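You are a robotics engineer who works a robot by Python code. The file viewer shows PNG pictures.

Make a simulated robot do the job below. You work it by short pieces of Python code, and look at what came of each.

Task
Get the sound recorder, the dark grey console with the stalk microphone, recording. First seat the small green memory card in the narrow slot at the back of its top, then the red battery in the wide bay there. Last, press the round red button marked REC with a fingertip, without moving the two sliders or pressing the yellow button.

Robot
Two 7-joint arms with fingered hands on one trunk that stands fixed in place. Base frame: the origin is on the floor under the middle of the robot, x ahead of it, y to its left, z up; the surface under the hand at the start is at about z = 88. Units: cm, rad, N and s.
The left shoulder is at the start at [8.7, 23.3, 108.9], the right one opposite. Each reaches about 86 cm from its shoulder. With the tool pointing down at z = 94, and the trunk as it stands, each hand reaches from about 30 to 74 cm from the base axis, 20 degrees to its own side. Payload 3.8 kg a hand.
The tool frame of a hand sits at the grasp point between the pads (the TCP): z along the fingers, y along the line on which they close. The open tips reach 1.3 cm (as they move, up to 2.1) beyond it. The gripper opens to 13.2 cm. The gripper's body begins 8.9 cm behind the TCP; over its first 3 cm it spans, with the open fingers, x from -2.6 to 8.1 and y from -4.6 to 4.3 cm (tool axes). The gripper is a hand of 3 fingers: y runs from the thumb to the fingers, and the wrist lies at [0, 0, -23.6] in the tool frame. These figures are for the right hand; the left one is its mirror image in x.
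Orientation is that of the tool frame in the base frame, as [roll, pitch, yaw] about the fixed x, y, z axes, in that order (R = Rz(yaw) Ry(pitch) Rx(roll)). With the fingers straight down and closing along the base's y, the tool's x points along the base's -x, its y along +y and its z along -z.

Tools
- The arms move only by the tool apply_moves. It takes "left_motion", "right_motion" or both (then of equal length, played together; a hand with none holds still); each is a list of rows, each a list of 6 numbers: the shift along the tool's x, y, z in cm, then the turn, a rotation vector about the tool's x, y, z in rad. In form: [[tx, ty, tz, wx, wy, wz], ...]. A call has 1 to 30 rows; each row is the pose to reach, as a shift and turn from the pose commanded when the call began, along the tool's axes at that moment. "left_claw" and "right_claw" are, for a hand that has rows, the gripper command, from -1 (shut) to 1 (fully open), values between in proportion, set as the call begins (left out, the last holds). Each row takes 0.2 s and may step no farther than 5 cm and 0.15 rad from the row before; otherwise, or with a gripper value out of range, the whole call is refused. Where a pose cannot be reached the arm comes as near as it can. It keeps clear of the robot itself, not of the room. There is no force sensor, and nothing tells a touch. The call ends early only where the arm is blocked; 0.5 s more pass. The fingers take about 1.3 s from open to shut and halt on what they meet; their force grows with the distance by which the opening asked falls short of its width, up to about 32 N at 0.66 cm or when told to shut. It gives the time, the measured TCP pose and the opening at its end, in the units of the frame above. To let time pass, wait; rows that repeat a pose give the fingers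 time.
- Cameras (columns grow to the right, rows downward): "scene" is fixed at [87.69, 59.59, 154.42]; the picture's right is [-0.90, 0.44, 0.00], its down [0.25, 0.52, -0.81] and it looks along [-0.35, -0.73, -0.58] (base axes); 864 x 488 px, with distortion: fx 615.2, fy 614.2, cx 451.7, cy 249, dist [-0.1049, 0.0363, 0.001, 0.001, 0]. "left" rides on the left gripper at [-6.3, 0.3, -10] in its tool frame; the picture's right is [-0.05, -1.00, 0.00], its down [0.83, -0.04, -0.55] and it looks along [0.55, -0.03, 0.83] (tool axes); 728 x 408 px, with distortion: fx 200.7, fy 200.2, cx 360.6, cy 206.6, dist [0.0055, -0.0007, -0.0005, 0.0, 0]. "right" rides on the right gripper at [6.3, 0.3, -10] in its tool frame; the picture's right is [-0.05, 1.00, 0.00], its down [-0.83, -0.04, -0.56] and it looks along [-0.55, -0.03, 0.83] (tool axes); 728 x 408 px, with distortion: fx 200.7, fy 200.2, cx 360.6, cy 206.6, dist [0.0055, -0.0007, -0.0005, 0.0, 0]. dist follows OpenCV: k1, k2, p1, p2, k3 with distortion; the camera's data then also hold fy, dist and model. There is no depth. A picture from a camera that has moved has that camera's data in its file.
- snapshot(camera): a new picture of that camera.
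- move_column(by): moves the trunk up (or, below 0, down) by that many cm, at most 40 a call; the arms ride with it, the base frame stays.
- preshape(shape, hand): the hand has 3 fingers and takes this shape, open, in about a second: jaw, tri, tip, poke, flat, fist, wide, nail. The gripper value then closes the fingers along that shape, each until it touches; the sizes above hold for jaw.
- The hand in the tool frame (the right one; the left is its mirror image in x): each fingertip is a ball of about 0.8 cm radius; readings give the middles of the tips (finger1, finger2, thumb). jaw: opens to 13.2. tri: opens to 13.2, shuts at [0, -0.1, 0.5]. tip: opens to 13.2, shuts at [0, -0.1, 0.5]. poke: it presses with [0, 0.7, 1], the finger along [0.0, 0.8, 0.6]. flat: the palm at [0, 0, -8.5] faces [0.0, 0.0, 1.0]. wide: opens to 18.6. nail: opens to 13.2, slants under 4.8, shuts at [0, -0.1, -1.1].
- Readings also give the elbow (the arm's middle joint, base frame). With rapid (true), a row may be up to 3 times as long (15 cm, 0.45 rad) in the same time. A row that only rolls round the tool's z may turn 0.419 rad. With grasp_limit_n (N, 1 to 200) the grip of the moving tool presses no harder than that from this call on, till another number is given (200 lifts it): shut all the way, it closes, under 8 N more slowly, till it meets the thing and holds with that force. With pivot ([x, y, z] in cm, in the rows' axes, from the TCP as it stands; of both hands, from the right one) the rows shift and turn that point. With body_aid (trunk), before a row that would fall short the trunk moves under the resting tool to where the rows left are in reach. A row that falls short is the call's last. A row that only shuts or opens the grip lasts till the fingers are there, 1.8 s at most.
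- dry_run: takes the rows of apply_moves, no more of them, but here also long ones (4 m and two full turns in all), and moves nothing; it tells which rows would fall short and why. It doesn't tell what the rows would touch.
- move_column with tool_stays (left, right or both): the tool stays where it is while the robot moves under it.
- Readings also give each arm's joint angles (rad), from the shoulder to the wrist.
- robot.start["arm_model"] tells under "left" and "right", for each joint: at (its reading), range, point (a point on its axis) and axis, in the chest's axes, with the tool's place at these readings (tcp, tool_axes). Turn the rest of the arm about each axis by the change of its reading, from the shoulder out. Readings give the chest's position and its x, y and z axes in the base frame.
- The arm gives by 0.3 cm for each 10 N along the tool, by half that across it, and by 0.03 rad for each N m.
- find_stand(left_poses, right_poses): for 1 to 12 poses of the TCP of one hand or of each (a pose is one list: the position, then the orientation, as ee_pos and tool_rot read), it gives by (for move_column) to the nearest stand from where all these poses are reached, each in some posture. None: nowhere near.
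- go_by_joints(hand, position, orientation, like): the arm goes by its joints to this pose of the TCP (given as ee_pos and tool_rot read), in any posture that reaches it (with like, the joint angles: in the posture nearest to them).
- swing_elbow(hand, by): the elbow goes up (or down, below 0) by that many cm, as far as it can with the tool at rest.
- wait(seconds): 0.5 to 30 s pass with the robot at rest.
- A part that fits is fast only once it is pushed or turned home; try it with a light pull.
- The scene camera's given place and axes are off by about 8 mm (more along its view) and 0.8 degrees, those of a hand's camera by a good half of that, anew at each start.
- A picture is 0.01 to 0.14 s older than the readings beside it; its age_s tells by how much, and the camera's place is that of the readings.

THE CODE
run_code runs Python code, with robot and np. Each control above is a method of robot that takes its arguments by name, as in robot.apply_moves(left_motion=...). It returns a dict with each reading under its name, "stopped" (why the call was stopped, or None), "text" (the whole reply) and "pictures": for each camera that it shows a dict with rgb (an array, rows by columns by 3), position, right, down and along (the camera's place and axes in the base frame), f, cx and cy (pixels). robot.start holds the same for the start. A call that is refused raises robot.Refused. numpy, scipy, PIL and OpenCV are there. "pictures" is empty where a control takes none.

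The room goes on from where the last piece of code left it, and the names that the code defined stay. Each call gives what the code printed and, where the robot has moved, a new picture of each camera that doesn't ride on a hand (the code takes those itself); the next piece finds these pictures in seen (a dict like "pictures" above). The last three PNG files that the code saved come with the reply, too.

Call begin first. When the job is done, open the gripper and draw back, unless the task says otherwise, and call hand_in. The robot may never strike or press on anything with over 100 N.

Request:
begin()

```text
The code runs in /workdir/runs/start0.
time: 0.0
left_ee_pos: [46.95, 19.33, 112.77]
left_tool_rot: [-3.141, -0.001, -3.139]
left_width: 13.21
left_shape: jaw
left_fingertips: [[-1.19, 7.45, 0.51], [1.19, 7.41, 0.51], [0.01, -7.51, 0.36]]
left_joint angles: [2.356, 1.21, -1.141, 1.609, -1.114, 2.011, -0.499]
left_elbow: [32.13, 41.39, 122.42]
right_ee_pos: [40.35, -17.3, 122.23]
right_tool_rot: [-3.141, 0.0, -3.141]
right_width: 13.21
right_shape: jaw
right_fingertips: [[1.18, 7.36, 0.58], [-1.22, 7.37, 0.52], [-0.04, -7.47, 0.34]]
right_joint angles: [2.861, 1.201, -1.543, 1.527, 2.327, -2.011, -0.503]
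right_elbow: [25.69, -39.08, 131.47]
trunk travel left (down, up): [-37.5, 10.7]
chest position: [3.97, -0.01, 107.44]
chest axes: [[0.8929, 0.0, -0.4503], [0.0, 1.0, 0.0], [0.4503, 0.0, 0.8929]]
at 0 s; pictures: scene
```

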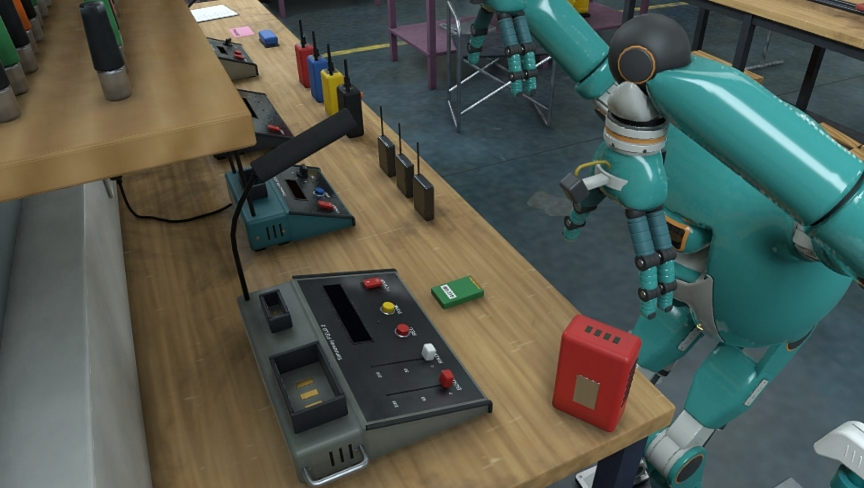

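```python
from PIL import Image
import cv2, json
print(robot.start.keys())
print({k:v for k,v in robot.start.items() if k not in ('pictures','text')})
def save(p,name,scale=1,crop=None):
    im=Image.fromarray(np.asarray(p['rgb']).astype(np.uint8))
    if crop: im=im.crop(crop)
    if scale!=1: im=im.resize((int(im.width*scale),int(im.height*scale)),Image.LANCZOS)
    im.save(name)
P={}
for c in ['scene','left','right']:
    r=robot.snapshot(camera=c)
    P[c]=r['pictures'][c]
    print({k:v for k,v in P[c].items() if k!='rgb'})
save(P['scene'],'s.png',3,(220,230,680,488))
save(P['left'],'l.png',2)
save(P['right'],'r.png',2)
```

```text
dict_keys(['stopped', 'text', 'time', 'left_ee_pos', 'left_tool_rot', 'left_width', 'left_shape', 'left_fingertips', 'left_joint angles', 'left_elbow', 'right_ee_pos', 'right_tool_rot', 'right_width', 'right_shape', 'right_fingertips', 'right_joint angles', 'right_elbow', 'trunk travel left (down, up)', 'chest position', 'chest axes', 'pictures', 'arm_model'])
{'stopped': None, 'time': 0.0, 'left_ee_pos': [46.95, 19.33, 112.77], 'left_tool_rot': [-3.141, -0.001, -3.139], 'left_width': 13.21, 'left_shape': 'jaw', 'left_fingertips': [[-1.19, 7.45, 0.51], [1.19, 7.41, 0.51], [0.01, -7.51, 0.36]], 'left_joint angles': [2.356, 1.21, -1.141, 1.609, -1.114, 2.011, -0.499], 'left_elbow': [32.13, 41.39, 122.42], 'right_ee_pos': [40.35, -17.3, 122.23], 'right_tool_rot': [-3.141, 0.0, -3.141], 'right_width': 13.21, 'right_shape': 'jaw', 'right_fingertips': [[1.18, 7.36, 0.58], [-1.22, 7.37, 0.52], [-0.04, -7.47, 0.34]], 'right_joint angles': [2.861, 1.201, -1.543, 1.527, 2.327, -2.011, -0.503], 'right_elbow': [25.69, -39.08, 131.47], 'trunk travel left (down, up)': [-37.5, 10.7], 'chest position': [3.97, -0.01, 107.44], 'chest axes': [[0.8929, 0.0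, -0.4503], [0.0, 1.0, 0.0], [0.4503, 0.0, 0.8929]], 'arm_model': {'left': {'at': [2.35654, 1.20934, -1.1411, 1.60972, -1.11282, 2.00992, -0.49829], 'range': [[-1.15192, 2.96706], [-0.40143, 2.56563], [-2.56563, 2.56563], [0.03491, 2.51327], [-2.86234, 2.86234], [-2.00713, 2.00713], [-3.00197, 3.00197]], 'point': [[2.0, 17.39, 0.0], [3.44, 23.26, 3.33], [7.64, 29.31, 9.6], [18.07, 41.15, 26.01], [21.24, 35.34, 33.47], [25.19, 19.27, 45.12], [27.67, 19.27, 40.21]], 'axis': [[0.0, -0.9553, -0.2955], [-0.7074, -0.2089, 0.6753], [-0.4342, -0.6255, -0.6483], [0.8754, -0.1233, -0.4673], [-0.1953, 0.7942, -0.5754], [0.7836, 0.4792, 0.3954], [-0.4507, 0.0005, 0.8927]], 'slides': [False, False, False, False, False, False, False], 'tcp': [35.84, 19.26, 24.02], 'tool_axes': [[-0.8927, -0.0015, -0.4507], [-0.0011, 1.0, -0.0011], [0.4507, -0.0005, -0.8927]]}, 'right': {'at': [2.86059, 1.20009, -1.54287, 1.52769, 2.32705, -2.0101, -0.50196], 'range': [[-1.15192, 2.96706], [-0.40143, 2.56563], [-2.56563, 2.56563], [0.03491, 2.51327], [-2.86234, 2.86234], [-2.00713, 2.00713], [-3.00197, 3.00197]], 'point': [[2.0, -17.39, 0.0], [2.57, -23.11, 3.82], [4.23, -28.64, 11.58], [8.69, -39.13, 31.28], [11.05, -33.37, 39.07], [15.05, -17.33, 50.74], [17.53, -17.32, 45.83]], 'axis': [[0.0, -0.9553, 0.2955], [0.9608, -0.0819, -0.2649], [0.1724, -0.5719, 0.802], [-0.9665, 0.0591, 0.2499], [0.1975, 0.7928, 0.5766], [0.7825, -0.4818, 0.3944], [0.4505, 0.0007, -0.8928]], 'slides': [False, False, False, False, False, False, False], 'tcp': [25.7, -17.31, 29.64], 'tool_axes': [[-0.8928, 0.0008, -0.4505], [0.0004, 1.0, 0.0009], [0.4505, 0.0007, -0.8928]]}}}
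{'position': array([ 87.69,  59.59, 154.42]), 'right': array([-0.8999,  0.4361,  0.    ]), 'down': array([ 0.2536,  0.5232, -0.8136]), 'along': array([-0.3548, -0.7322, -0.5814]), 'f': 615.2, 'cx': 451.7, 'cy': 249.0, 'fy': 614.2, 'dist': array([-0.1049,  0.0363,  0.001 ,  0.001 ,  0.    ]), 'model': 'radial', 'age_s': 0.07}
{'position': array([ 53.31,  19.54, 122.85]), 'right': array([ 5.380e-02, -9.986e-01,  4.000e-04]), 'down': array([-0.8307, -0.0446,  0.555 ]), 'along': array([-0.5541, -0.0302, -0.8319]), 'f': 200.7, 'cx': 360.6, 'cy': 206.6, 'fy': 200.2, 'dist': array([ 0.0055, -0.0007, -0.0005,  0.    ,  0.    ]), 'model': 'radial', 'age_s': 0.024}
{'position': array([ 34.2 , -16.99, 132.4 ]), 'right': array([0.0531, 0.9986, 0.0016]), 'down': array([ 0.8304, -0.0451,  0.5554]), 'along': array([ 0.5547, -0.0282, -0.8315]), 'f': 200.7, 'cx': 360.6, 'cy': 206.6, 'fy': 200.2, 'dist': array([ 0.0055, -0.0007, -0.0005,  0.    ,  0.    ]), 'model': 'radial', 'age_s': 0.033}
at 0 s; pictures: s.png, l.png, r.png
```

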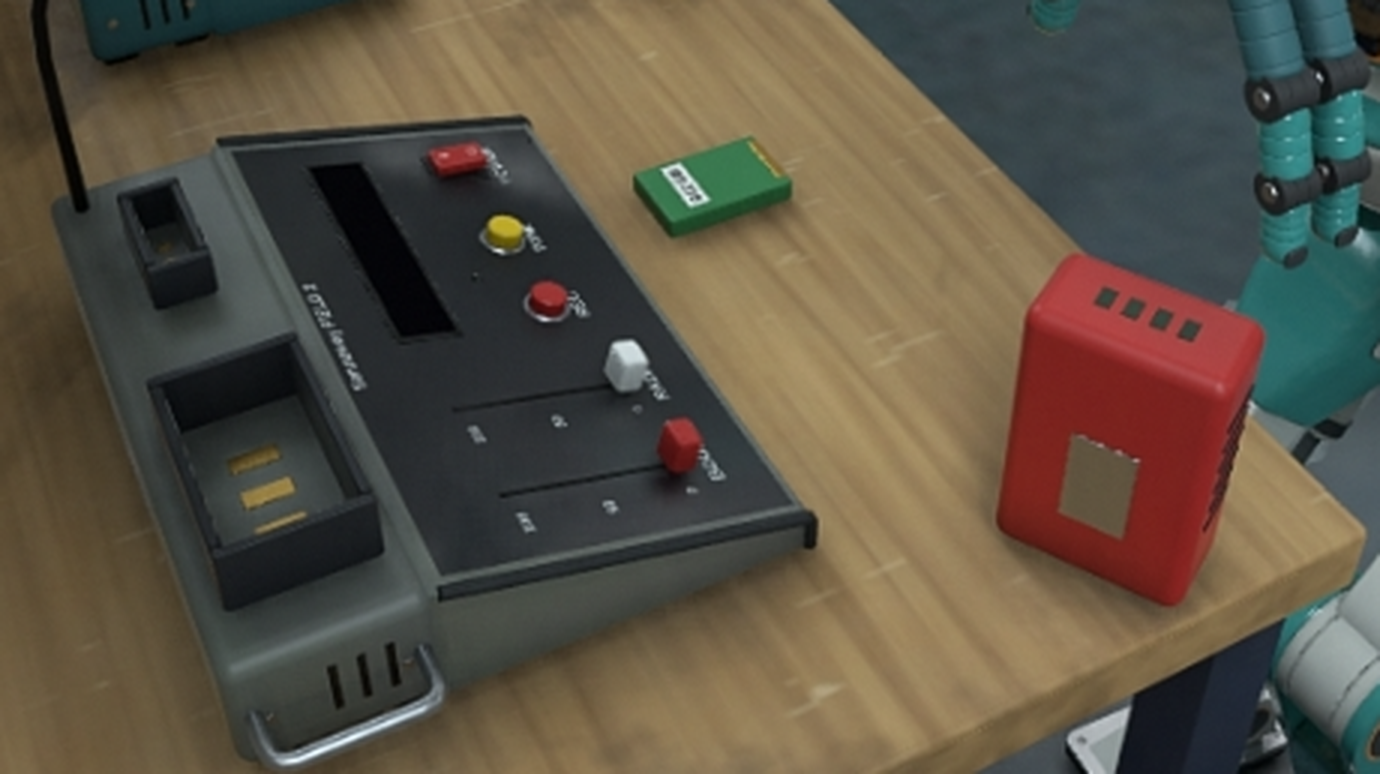

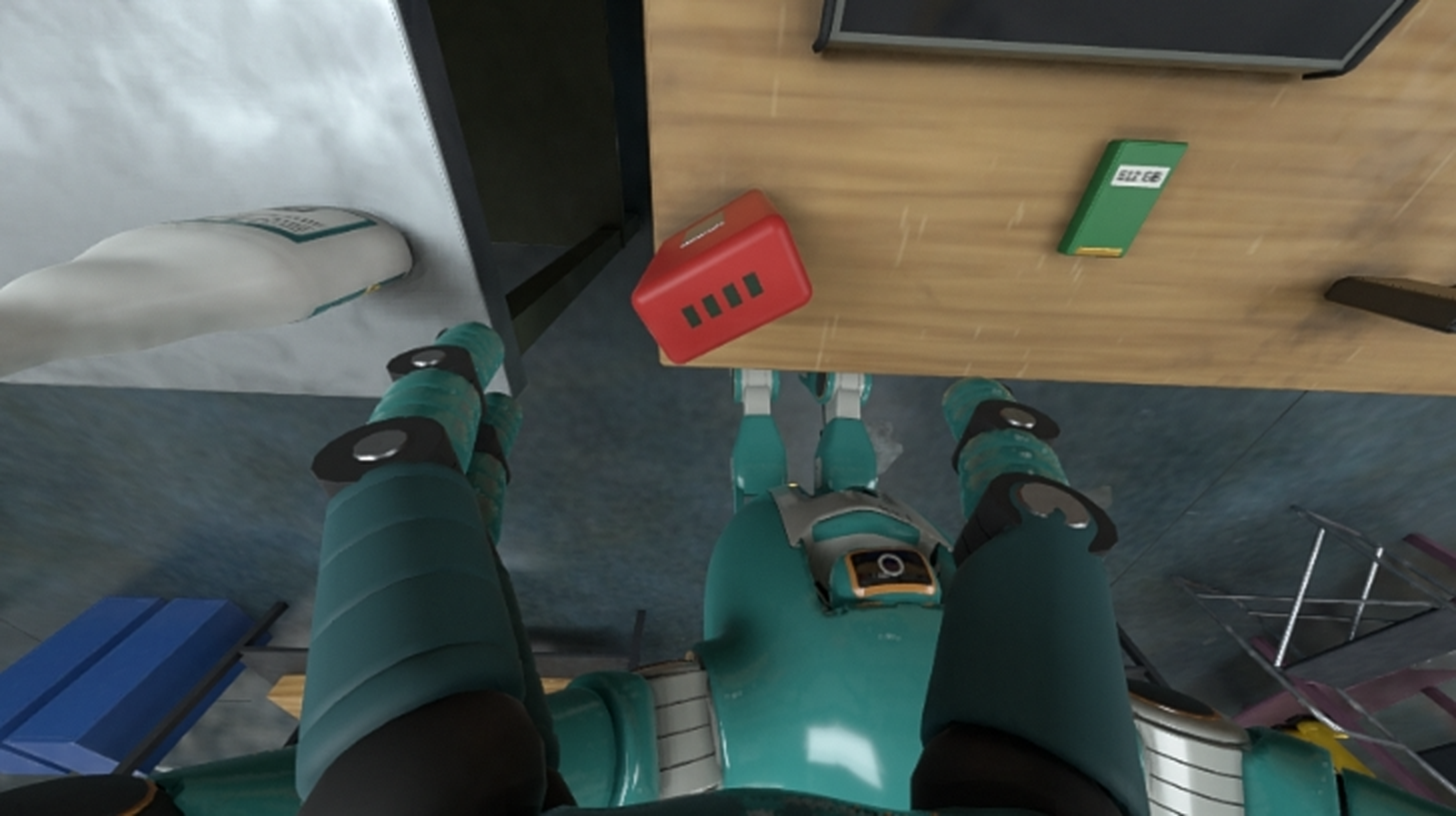

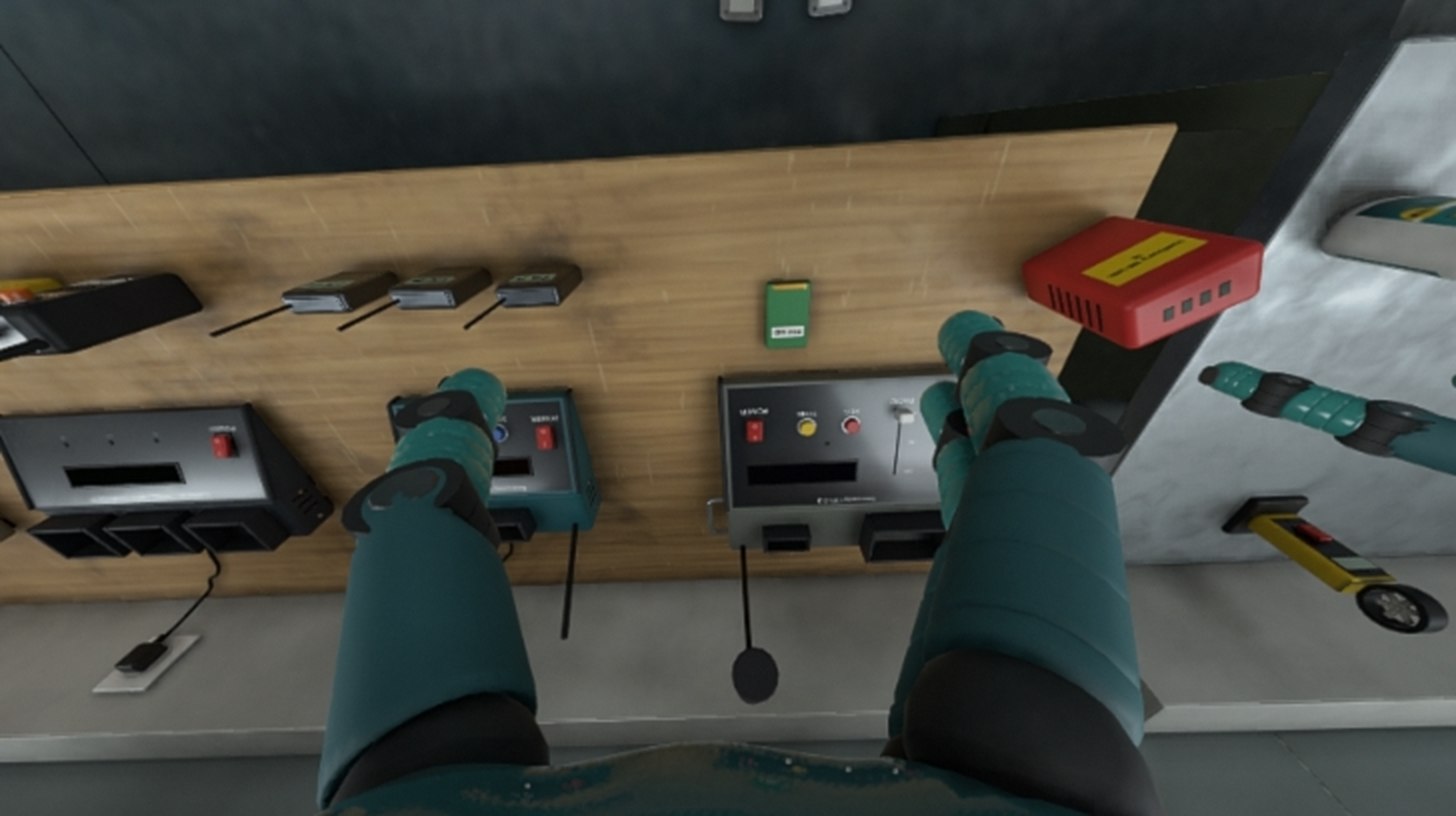

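```python
from scipy.spatial.transform import Rotation as Rot
np.set_printoptions(precision=2,suppress=True,linewidth=160)
def Kd(p): return np.array([[p['f'],0,p['cx']],[0,p.get('fy',p['f']),p['cy']],[0,0,1.]]),np.array(p.get('dist',np.zeros(5)),float)
def CR(p): return np.array([p['right'],p['down'],p['along']],float).T
def ray(p,uv):
    K,d=Kd(p)
    x=cv2.undistortPoints(np.array([[uv]],float),K,d)[0,0]
    v=CR(p)@np.array([x[0],x[1],1]); return np.array(p['position'],float),v/np.linalg.norm(v)
def onz(p,uv,z):
    o,v=ray(p,uv); return o+v*(z-o[2])/v[2]
def proj(p,X):
    K,d=Kd(p); X=np.atleast_2d(np.array(X,float))
    Xc=(X-p['position'])@CR(p)
    return cv2.projectPoints(Xc,np.zeros(3),np.zeros(3),K,d)[0][:,0]
def tri(*obs):
    A=np.zeros((3,3));b=np.zeros(3);L=[]
    for p,uv in obs:
        o,v=ray(p,uv);M=np.eye(3)-np.outer(v,v);A+=M;b+=M@o;L.append((o,M))
    X=np.linalg.solve(A,b)
    return X,np.array([np.linalg.norm(M@(X-o)) for o,M in L])
S=P['scene'];L=P['left'];R_=P['right']
def sc(u,v): return (220+(u+.5)/3-.5,230+(v+.5)/3-.5)
def h2(u,v): return ((u+.5)/2-.5,(v+.5)/2-.5)
print('card top corners')
print(tri((S,sc(634,176)),(L,h2(1187,142)),(R_,h2(766,349))))
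print(tri((S,sc(672,220)),(L,h2(1113,140)),(R_,h2(807,347))))
print(tri((S,sc(792,180)),(L,h2(1060,251)),(R_,h2(811,282))))
print(tri((S,sc(752,138)),(L,h2(1123,256)),(R_,h2(767,284))))
print('battery LEDs')
print(tri((S,sc(1106,298)),(L,h2(753,284)),(R_,h2(1168,314))))
print(tri((S,sc(1190,329)),(L,h2(691,316)),(R_,h2(1225,288))))
print('REC',tri((S,sc(548,295)),(R_,h2(852,426))))
print('yellow',tri((S,sc(505,228)),(R_,h2(807,428))))
print('mic',tri((S,(352,122)),(R_,h2(755,675))))
for uv in [(660,363),(1456,393),(645,0)]: print(onz(L,h2(*uv),88))
```

```text
card top corners
(array([ 55.22, -13.25,  88.74]), array([1.05, 0.2 , 0.9 ]))
(array([55.1 , -8.35, 88.91]), array([1.25, 0.57, 0.81]))
(array([47.63, -8.48, 88.98]), array([1.28, 0.59, 0.93]))
(array([ 47.62, -13.29,  88.9 ]), array([1.15, 0.21, 1.01]))
battery LEDs
(array([ 47.52,  17.14, 102.02]), array([0.74, 0.48, 0.47]))
(array([ 45.65,  20.24, 102.13]), array([0.7 , 0.53, 0.47]))
REC (array([64.53, -2.91, 92.31]), array([0.91, 0.91]))
yellow (array([64.62, -8.45, 92.27]), array([0.96, 0.96]))
mic (array([ 65.68, -16.53, 119.5 ]), array([0.55, 0.55]))
[35.65 24.52 88.  ]
[ 36.44 -54.96  88.  ]
[60.48 24.64 88.  ]
at 0 s; pictures: none, as the robot has not moved
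```

```python
from scipy.spatial.transform import Slerp
ST={'r':robot.start}
def upd(r): 
    ST['r']=r; return r
def pose(h,r=None):
    r=r or ST['r']
    return np.array(r[h+'_ee_pos'],float),Rot.from_euler('xyz',r[h+'_tool_rot']).as_matrix()
R0=np.diag([-1.,1,-1])
def Rt(pitch=0,yaw=0,roll=0,spin=0):
    # pitch>0: fingers point forward (+x); yaw about base z; roll about base x; spin about tool z
    return Rot.from_euler('z',yaw,degrees=True).as_matrix()@Rot.from_euler('x',roll,degrees=True).as_matrix()@Rot.from_euler('y',-pitch,degrees=True).as_matrix()@R0@Rot.from_euler('z',spin,degrees=True).as_matrix()
def rows_to(h,wps,step=3.0,astep=0.1):
    p0,Q0=pose(h); rows=[]; pa,Qa=p0,Q0
    for pb,Qb in wps:
        pb=np.array(pb,float); Qb=Qa if Qb is None else Qb
        rv=Rot.from_matrix(Qa.T@Qb).as_rotvec()
        n=max(1,int(np.ceil(max(np.linalg.norm(pb-pa)/step,np.linalg.norm(rv)/astep))))
        for i in range(1,n+1):
            t=i/n; p=pa+(pb-pa)*t; Q=Qa@Rot.from_rotvec(rv*t).as_matrix()
            rows.append([float(x) for x in list(Q0.T@(p-p0))+list(Rot.from_matrix(Q0.T@Q).as_rotvec())])
        pa,Qa=pb,Qb
    return rows
def show(h,r=None):
    r=r or ST['r']
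    print(h,'pos',r[h+'_ee_pos'],'rot',r[h+'_tool_rot'],'w',r[h+'_width'],'elbow',r[h+'_elbow'],'q',r[h+'_joint angles'],'chest',r['chest position'],'stopped',r['stopped'])
def go(h,p,Q=None,claw=None,step=3.0,astep=0.1,quiet=False,**kw):
    rows=rows_to(h,[(p,Q)],step,astep)
    assert len(rows)<=30,len(rows)
    a={h+'_motion':rows}
    if claw is not None: a[h+'_claw']=claw
    r=upd(robot.apply_moves(**a,**kw))
    if not quiet or r['stopped']: show(h)
    return r
def dry(h,wps):
    rows=rows_to(h,wps,10,0.4)
    r=robot.dry_run(**{h+'_motion':rows}); print(r['text']); return r
V=[]
def snap(c):
    r=robot.snapshot(camera=c); p=dict(r['pictures'][c]); p['cam']=c
    if c!='scene':
        rr=r if (c+'_ee_pos') in r else ST['r']
        p['tp'],p['tQ']=pose(c,rr); p['tips']=rr[c+'_fingertips']
    p['id']=len(V); V.append(p); return p
for c in ['scene','left','right']: snap(c)
r=robot.snapshot(camera='right'); print(r.keys()); print(r['text'])
r=go('right',[52,-4,118],Rt(0))
print(r['text']); print(r['pictures'].keys())
p=snap('right'); save(p,'r.png',2)
```

```text
dict_keys(['stopped', 'text', 'taken', 'pictures'])
taken
right pos [52.07, -3.93, 118.16] rot [-3.141, -0.002, 3.14] w 13.21 elbow [33.52, -24.19, 129.74] q [2.698, 0.695, -1.567, 0.967, 2.176, -1.925, -0.656] chest [3.96, -0.01, 107.47] stopped None
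time: 1.9
left_ee_pos: [46.96, 19.32, 112.77]
left_tool_rot: [-3.141, -0.001, -3.139]
left_width: 13.21
left_shape: jaw
left_fingertips: [[-1.19, 7.45, 0.51], [1.19, 7.41, 0.51], [0.01, -7.51, 0.36]]
left_joint angles: [2.356, 1.21, -1.141, 1.611, -1.114, 2.009, -0.499]
left_elbow: [32.13, 41.39, 122.42]
right_ee_pos: [52.07, -3.93, 118.16]
right_tool_rot: [-3.141, -0.002, 3.14]
right_width: 13.21
right_shape: jaw
right_fingertips: [[1.18, 7.36, 0.58], [-1.22, 7.37, 0.52], [-0.04, -7.47, 0.34]]
right_joint angles: [2.698, 0.695, -1.567, 0.967, 2.176, -1.925, -0.656]
right_elbow: [33.52, -24.19, 129.74]
right joints allow a turn about the tool's z of: [3.84, -2.269]
trunk travel left (down, up): [-37.5, 10.7]
chest position: [3.96, -0.01, 107.47]
chest axes: [[0.8931, 0.0, -0.4499], [0.0, 1.0, 0.0], [0.4499, 0.0, 0.8931]]
dict_keys([])
at 2 s; pictures: scene, r.png
```

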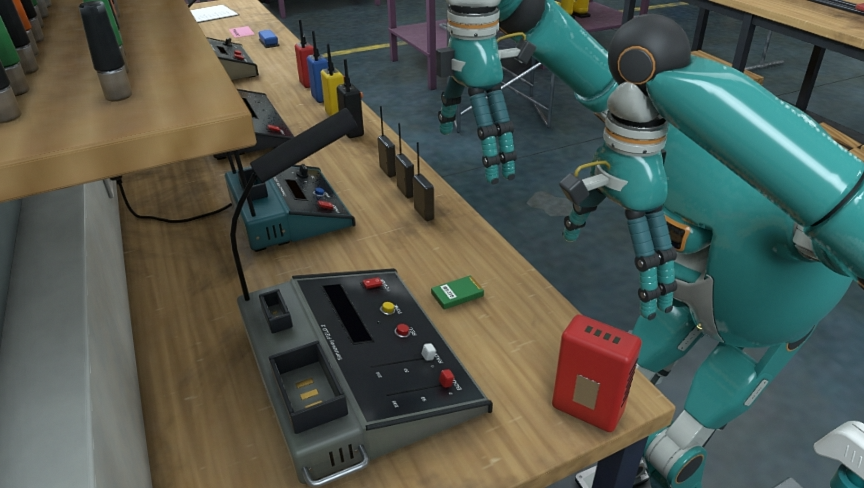

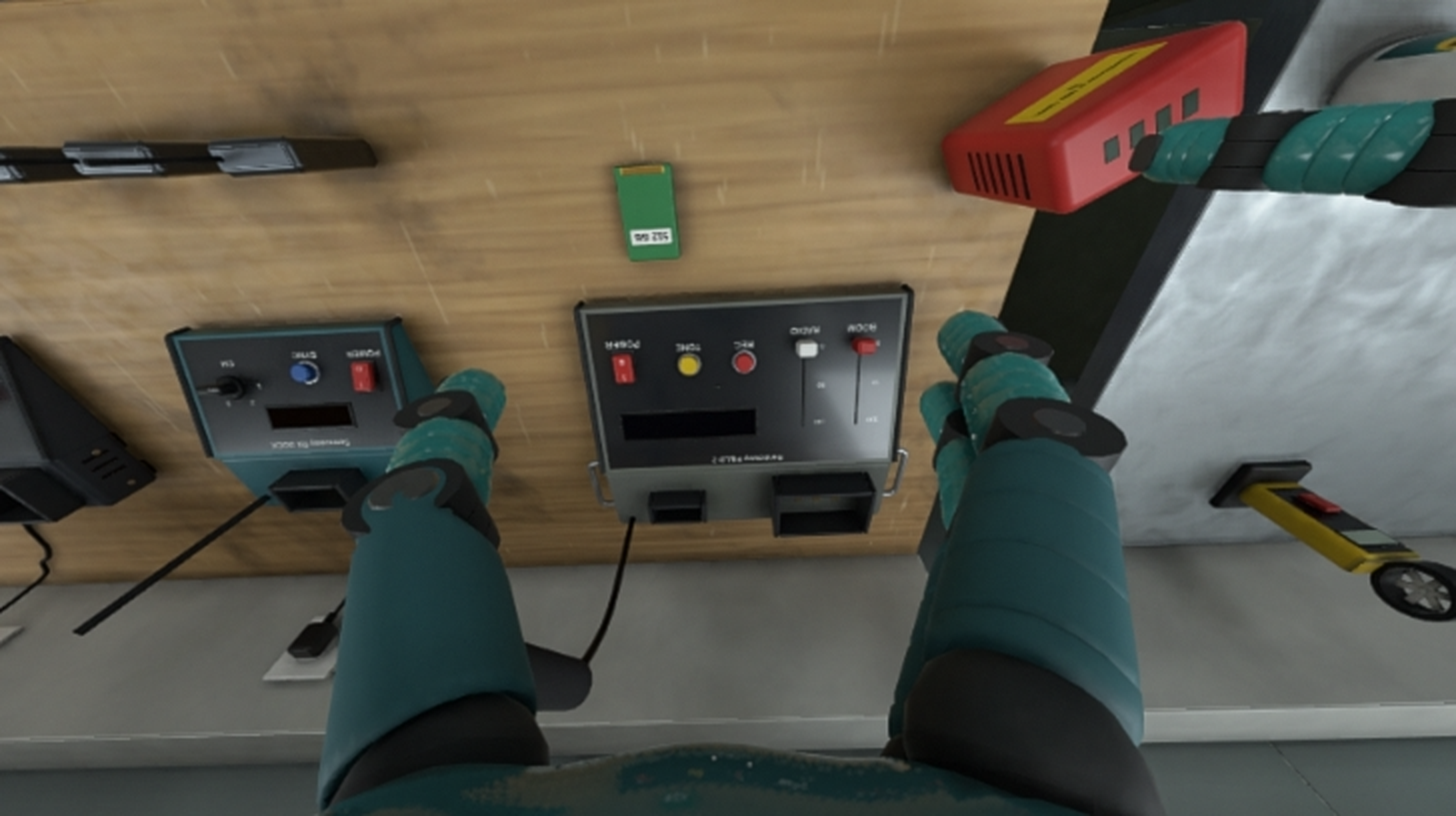

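```python
go('right',[52,-8,104],Rt(0)); a=snap('right')
go('right',[52,-8,104],Rt(-15,yaw=30)); snap('right')
go('right',[50,-6,106],Rt(0,yaw=-30)); snap('right')
go('right',[55,-2,108],Rt(0)); snap('right')
go('right',[66,0,106],Rt(10)); b=snap('right')
save(a,'a.png',2); save(b,'b.png',2)
```

```text
right pos [51.98, -8.07, 103.87] rot [3.14, 0.001, -3.141] w 13.21 elbow [35.03, -32.54, 125.25] q [2.515, 0.937, -1.628, 1.497, 2.093, -1.599, -0.518] chest [3.96, 0.0, 107.45] stopped None
right pos [52.05, -7.94, 104.02] rot [-3.141, -0.261, -2.62] w 13.21 elbow [37.7, -27.2, 122.9] q [2.435, 0.744, -1.58, 1.166, 2.136, -1.897, -1.14] chest [4.11, -0.03, 107.6] stopped None
right pos [49.91, -6.09, 106.13] rot [3.138, 0.005, 2.618] w 13.21 elbow [33.57, -30.98, 128.05] q [2.639, 0.904, -1.721, 1.511, 2.192, -1.566, 0.03] chest [4.06, 0.07, 107.32] stopped None
right pos [55.14, -1.87, 107.9] rot [-3.141, -0.007, -3.139] w 13.21 elbow [36.12, -24.44, 125.75] q [2.559, 0.677, -1.623, 1.094, 2.135, -1.712, -0.625] chest [4.08, -0.0, 107.34] stopped None
right pos [65.95, -0.2, 106.05] rot [3.139, 0.168, 3.138] w 13.21 elbow [37.63, -15.5, 121.28] q [2.468, 0.38, -1.648, 0.497, 1.958, -1.649, -0.935] chest [4.17, 0.06, 107.77] stopped None
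at 10 s; pictures: scene, a.png, b.png
```

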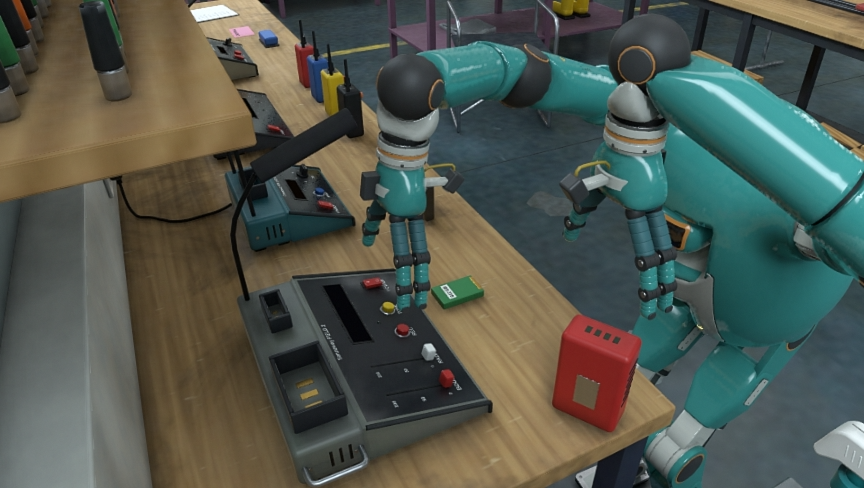

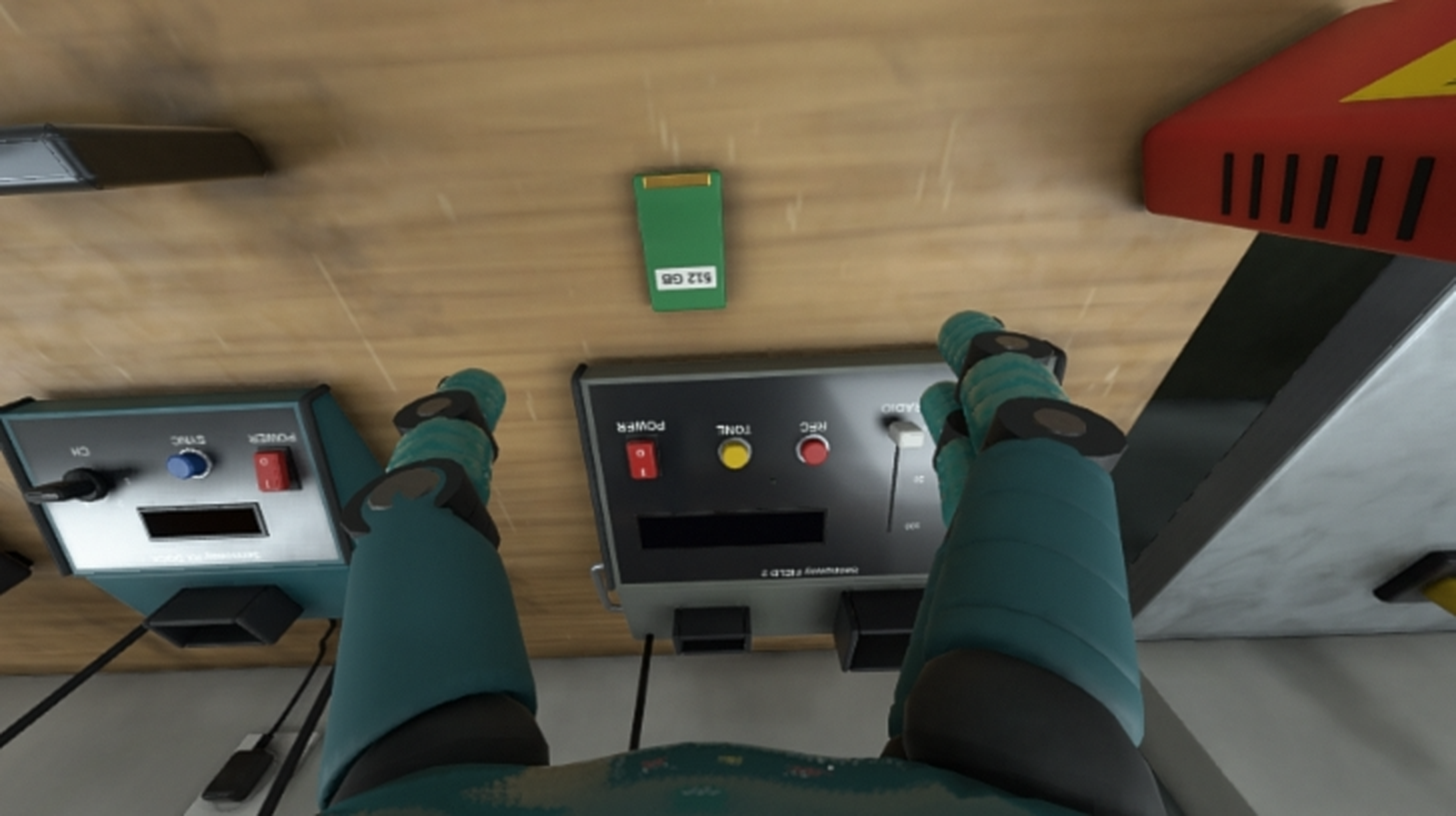

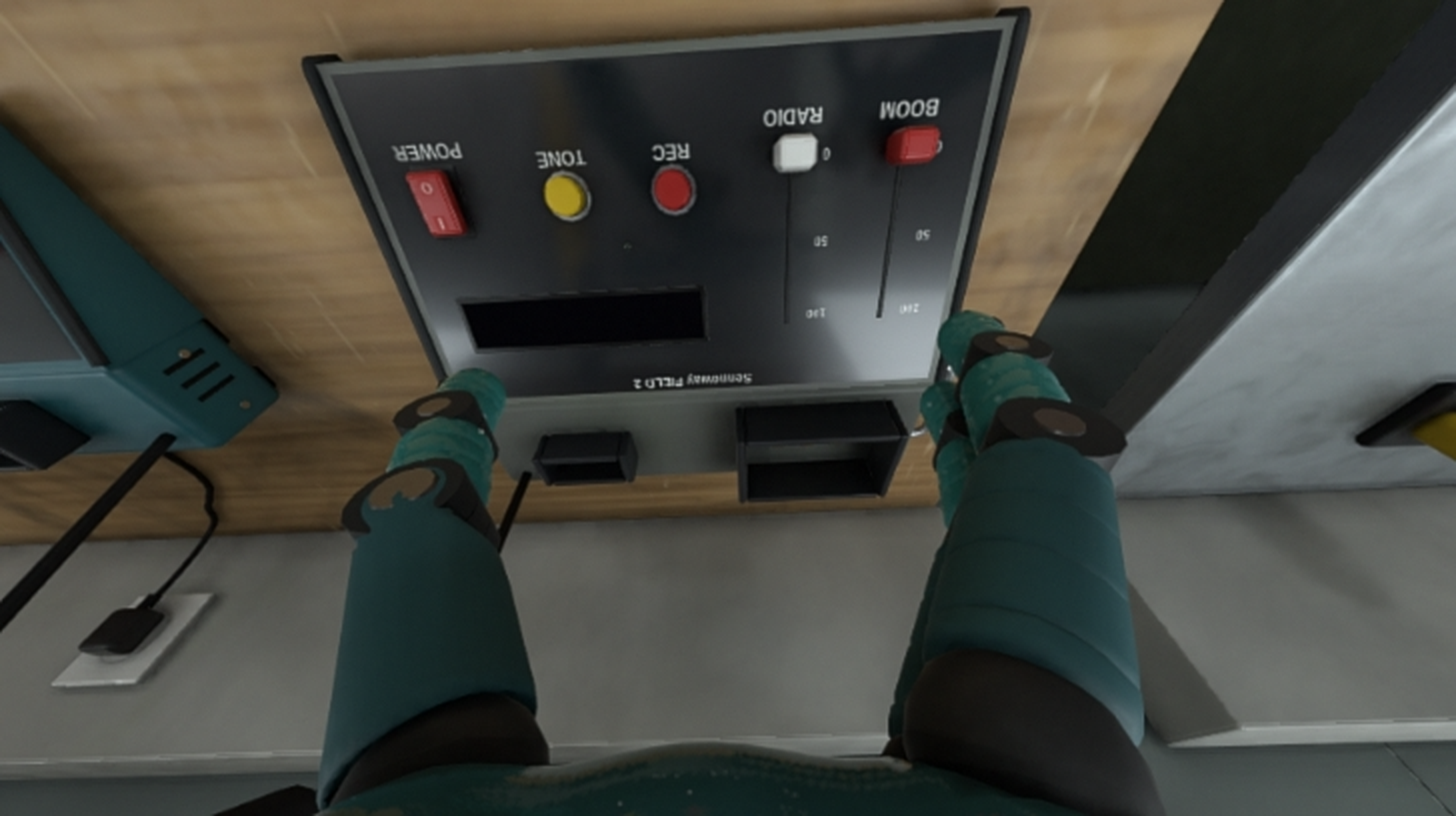

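```python
go('right',[56,-3,110],Rt(-15)); snap('right')
go('right',[45,-10,112],Rt(20)); snap('right')
go('right',[40,-24,120],Rt(0,yaw=25)); snap('right')
dry('left',[([56,10,114],Rt(0)),([70,4,114],Rt(60)),([78,2,110],Rt(90)),([80,-9.5,108],Rt(90)),([80,-9.5,102],Rt(90))])
dry('left',[([53,-10,114],Rt(0)),([53,-10.5,89],Rt(0)),([53,-10.5,100],Rt(0)),([70,-6,108],Rt(90)),([80,-9.5,108],Rt(90)),([80,-9.5,102],Rt(90))])
```

```text
right pos [56.05, -3.02, 110.06] rot [3.141, -0.251, -3.141] w 13.21 elbow [36.22, -15.41, 124.3] q [2.592, 0.389, -2.04, 0.435, 2.562, -2.012, -1.004] chest [4.23, -0.04, 107.27] stopped None
right pos [45.0, -9.77, 111.88] rot [-3.134, 0.348, -3.137] w 13.21 elbow [27.91, -38.09, 130.57] q [2.793, 1.155, -1.6, 1.939, 1.991, -1.541, -0.244] chest [4.14, 0.06, 107.42] stopped None
right pos [39.95, -24.18, 119.83] rot [3.131, 0.0, -2.708] w 13.21 elbow [23.26, -44.59, 128.87] q [2.864, 1.398, -1.609, 1.649, 2.29, -2.011, -1.042] chest [4.13, -0.15, 107.55] stopped None
every row is in reach
left fingertips at the last pose, as now bent (base frame): [[80.5, -2.2, 103.2], [80.5, -2.2, 100.8], [80.3, -17.1, 102.0]]
every row is in reach
left fingertips at the last pose, as now bent (base frame): [[80.5, -2.2, 103.2], [80.5, -2.2, 100.8], [80.3, -17.1, 102.0]]
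at 16 s; pictures: scene
```

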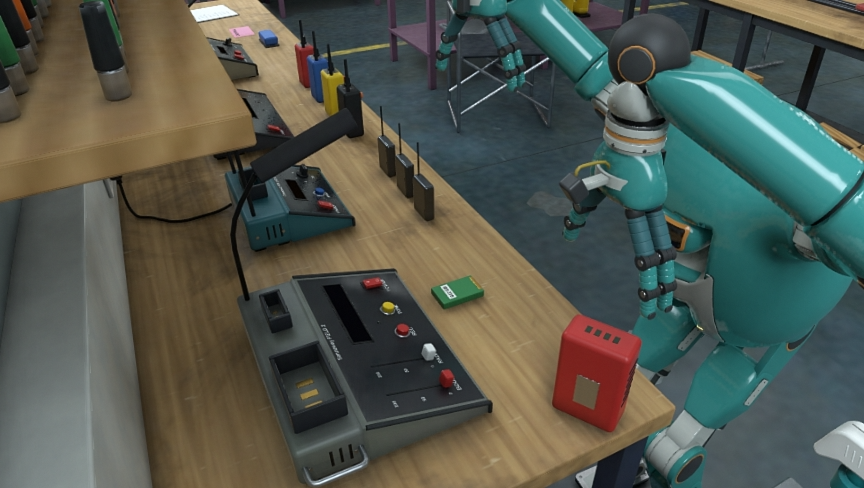

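```python
go('left',[52,12,112],Rt(10)); snap('left')
go('left',[54,2,108],Rt(20,yaw=-20)); a=snap('left')
go('left',[66,3,112],Rt(45)); snap('left')
go('left',[79,4,111],Rt(55)); b=snap('left')
save(a,'a.png',2); save(b,'b.png',2)
```

```text
left pos [51.83, 11.71, 111.94] rot [3.14, 0.176, -3.139] w 13.21 elbow [33.31, 35.87, 125.78] q [2.508, 1.054, -1.372, 1.552, -1.21, 1.773, -0.483] chest [4.13, 0.05, 107.37] stopped None
left pos [54.12, 2.2, 107.9] rot [3.139, 0.346, 2.792] w 13.21 elbow [35.94, 32.11, 123.99] q [2.431, 0.908, -1.347, 1.616, -1.375, 1.529, -0.649] chest [4.1, 0.01, 107.5] stopped None
left pos [65.9, 2.93, 112.14] rot [-3.133, 0.783, 3.14] w 13.21 elbow [36.22, 29.73, 124.43] q [2.489, 0.84, -1.48, 1.496, -1.805, 1.375, -0.335] chest [4.03, -0.0, 107.24] stopped None
left pos [78.94, 4.09, 111.18] rot [-3.138, 0.962, -3.135] w 13.21 elbow [38.79, 25.02, 120.32] q [2.368, 0.667, -1.52, 1.04, -1.988, 1.1, -0.524] chest [4.02, 0.01, 107.24] stopped None
at 22 s; pictures: scene, a.png, b.png
```

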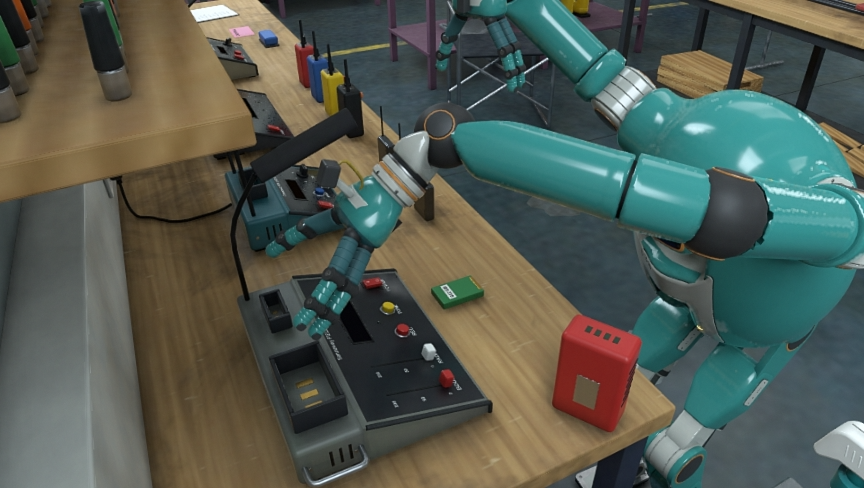

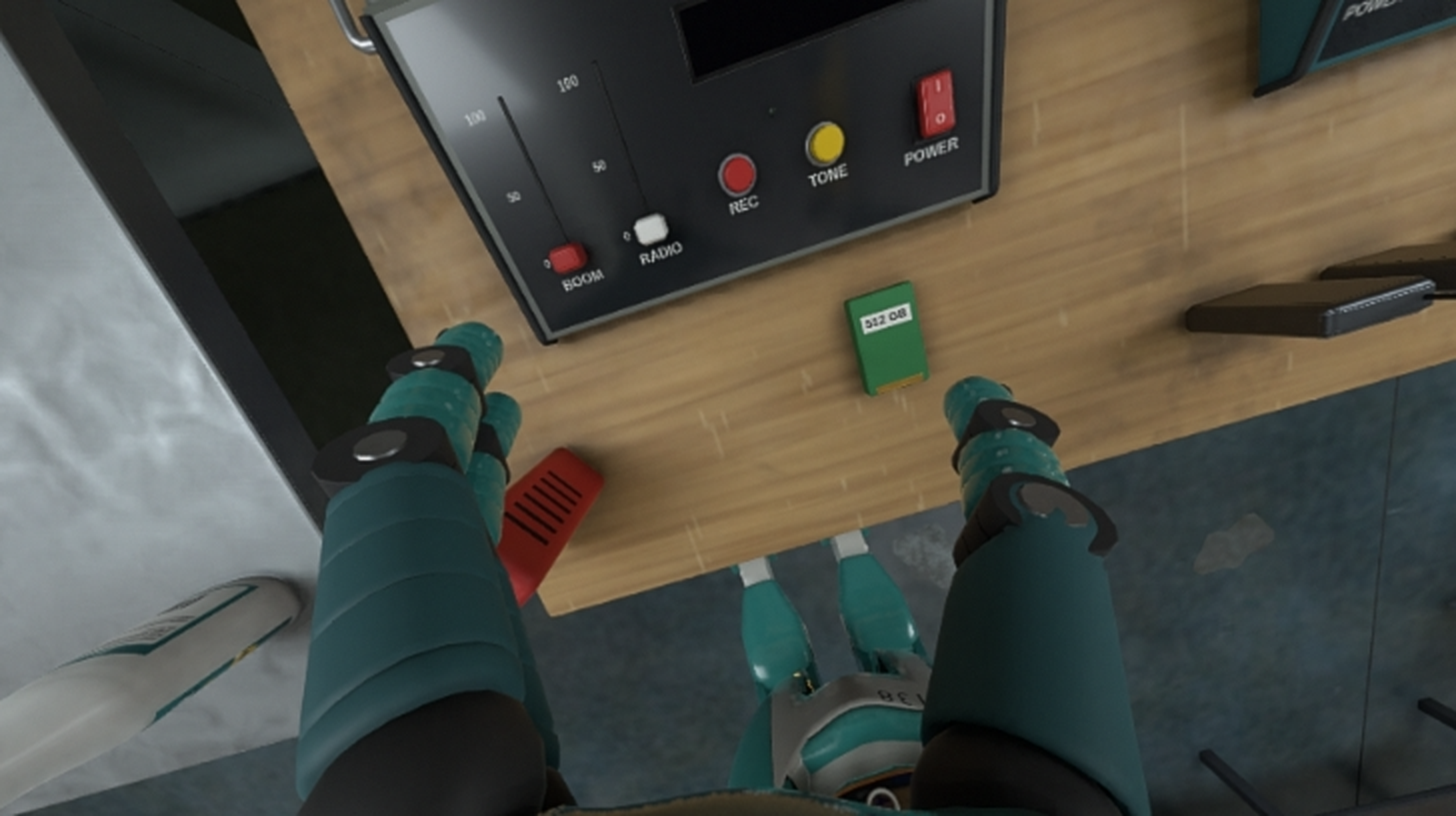

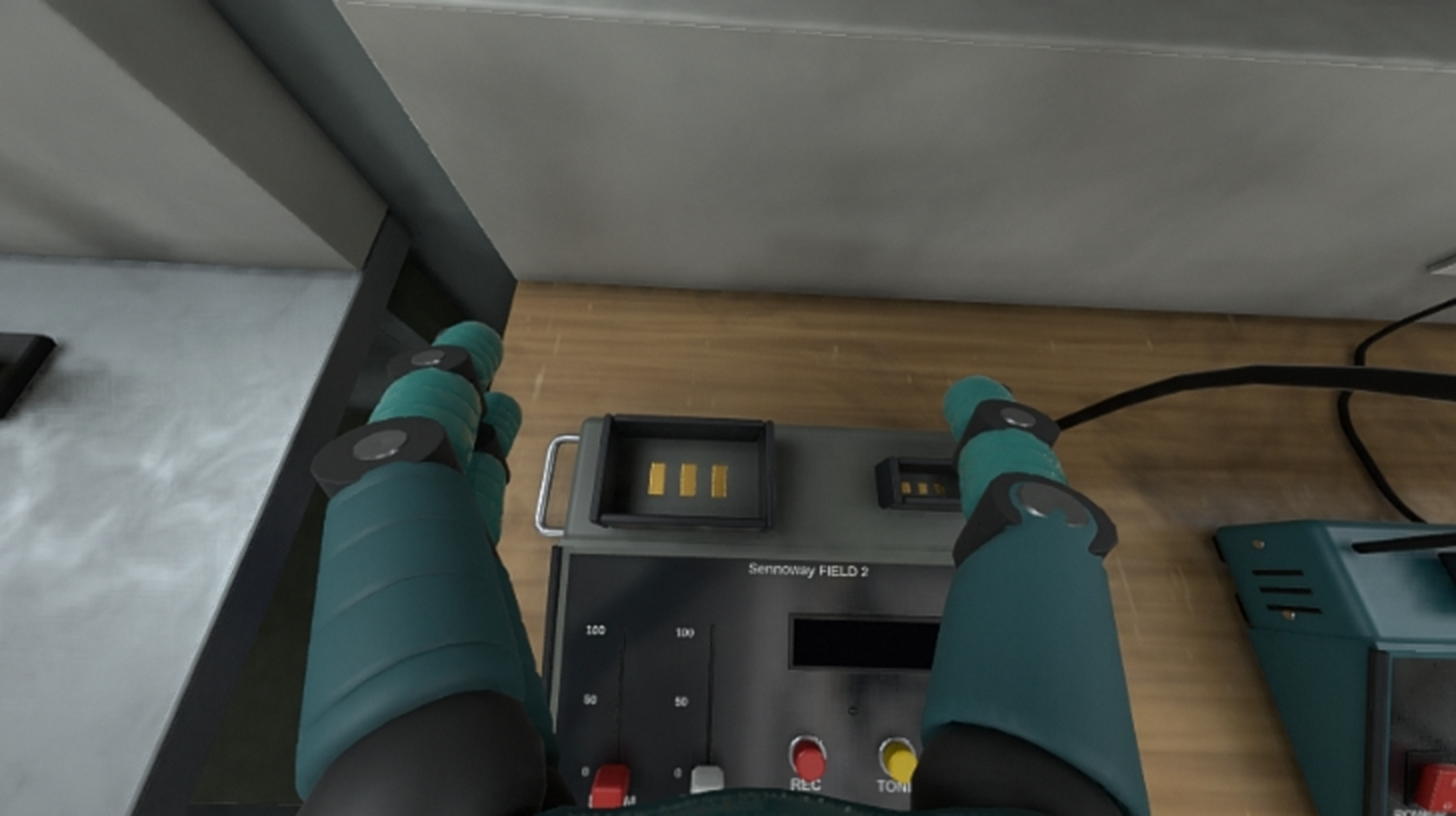

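```python
go('left',[82,7,104.5],Rt(65)); a=snap('left')
go('left',[82,-3.5,104.5],Rt(65)); b=snap('left')
go('left',[76,-3.5,104.5],Rt(70)); c=snap('left')
save(a,'a.png',2); save(b,'b.png',2); save(c,'c.png',2)
```

```text
left pos [82.07, 6.99, 104.49] rot [3.133, 1.141, 3.134] w 13.21 elbow [39.64, 28.34, 116.81] q [2.253, 0.738, -1.644, 1.194, -2.33, 0.911, -0.206] chest [4.21, -0.06, 107.1] stopped None
left pos [81.96, -3.6, 104.53] rot [-3.133, 1.132, -3.133] w 13.21 elbow [40.0, 18.32, 115.42] q [2.274, 0.428, -1.606, 0.883, -2.281, 0.953, -0.255] chest [4.23, -0.01, 107.01] stopped None
left pos [76.01, -3.15, 104.4] rot [3.135, 1.22, 3.138] w 13.21 elbow [40.01, 22.87, 117.04] q [2.3, 0.579, -1.648, 1.33, -2.48, 1.143, 0.047] chest [4.24, 0.04, 107.01] stopped None
at 25 s; pictures: scene, a.png, b.png, c.png
```

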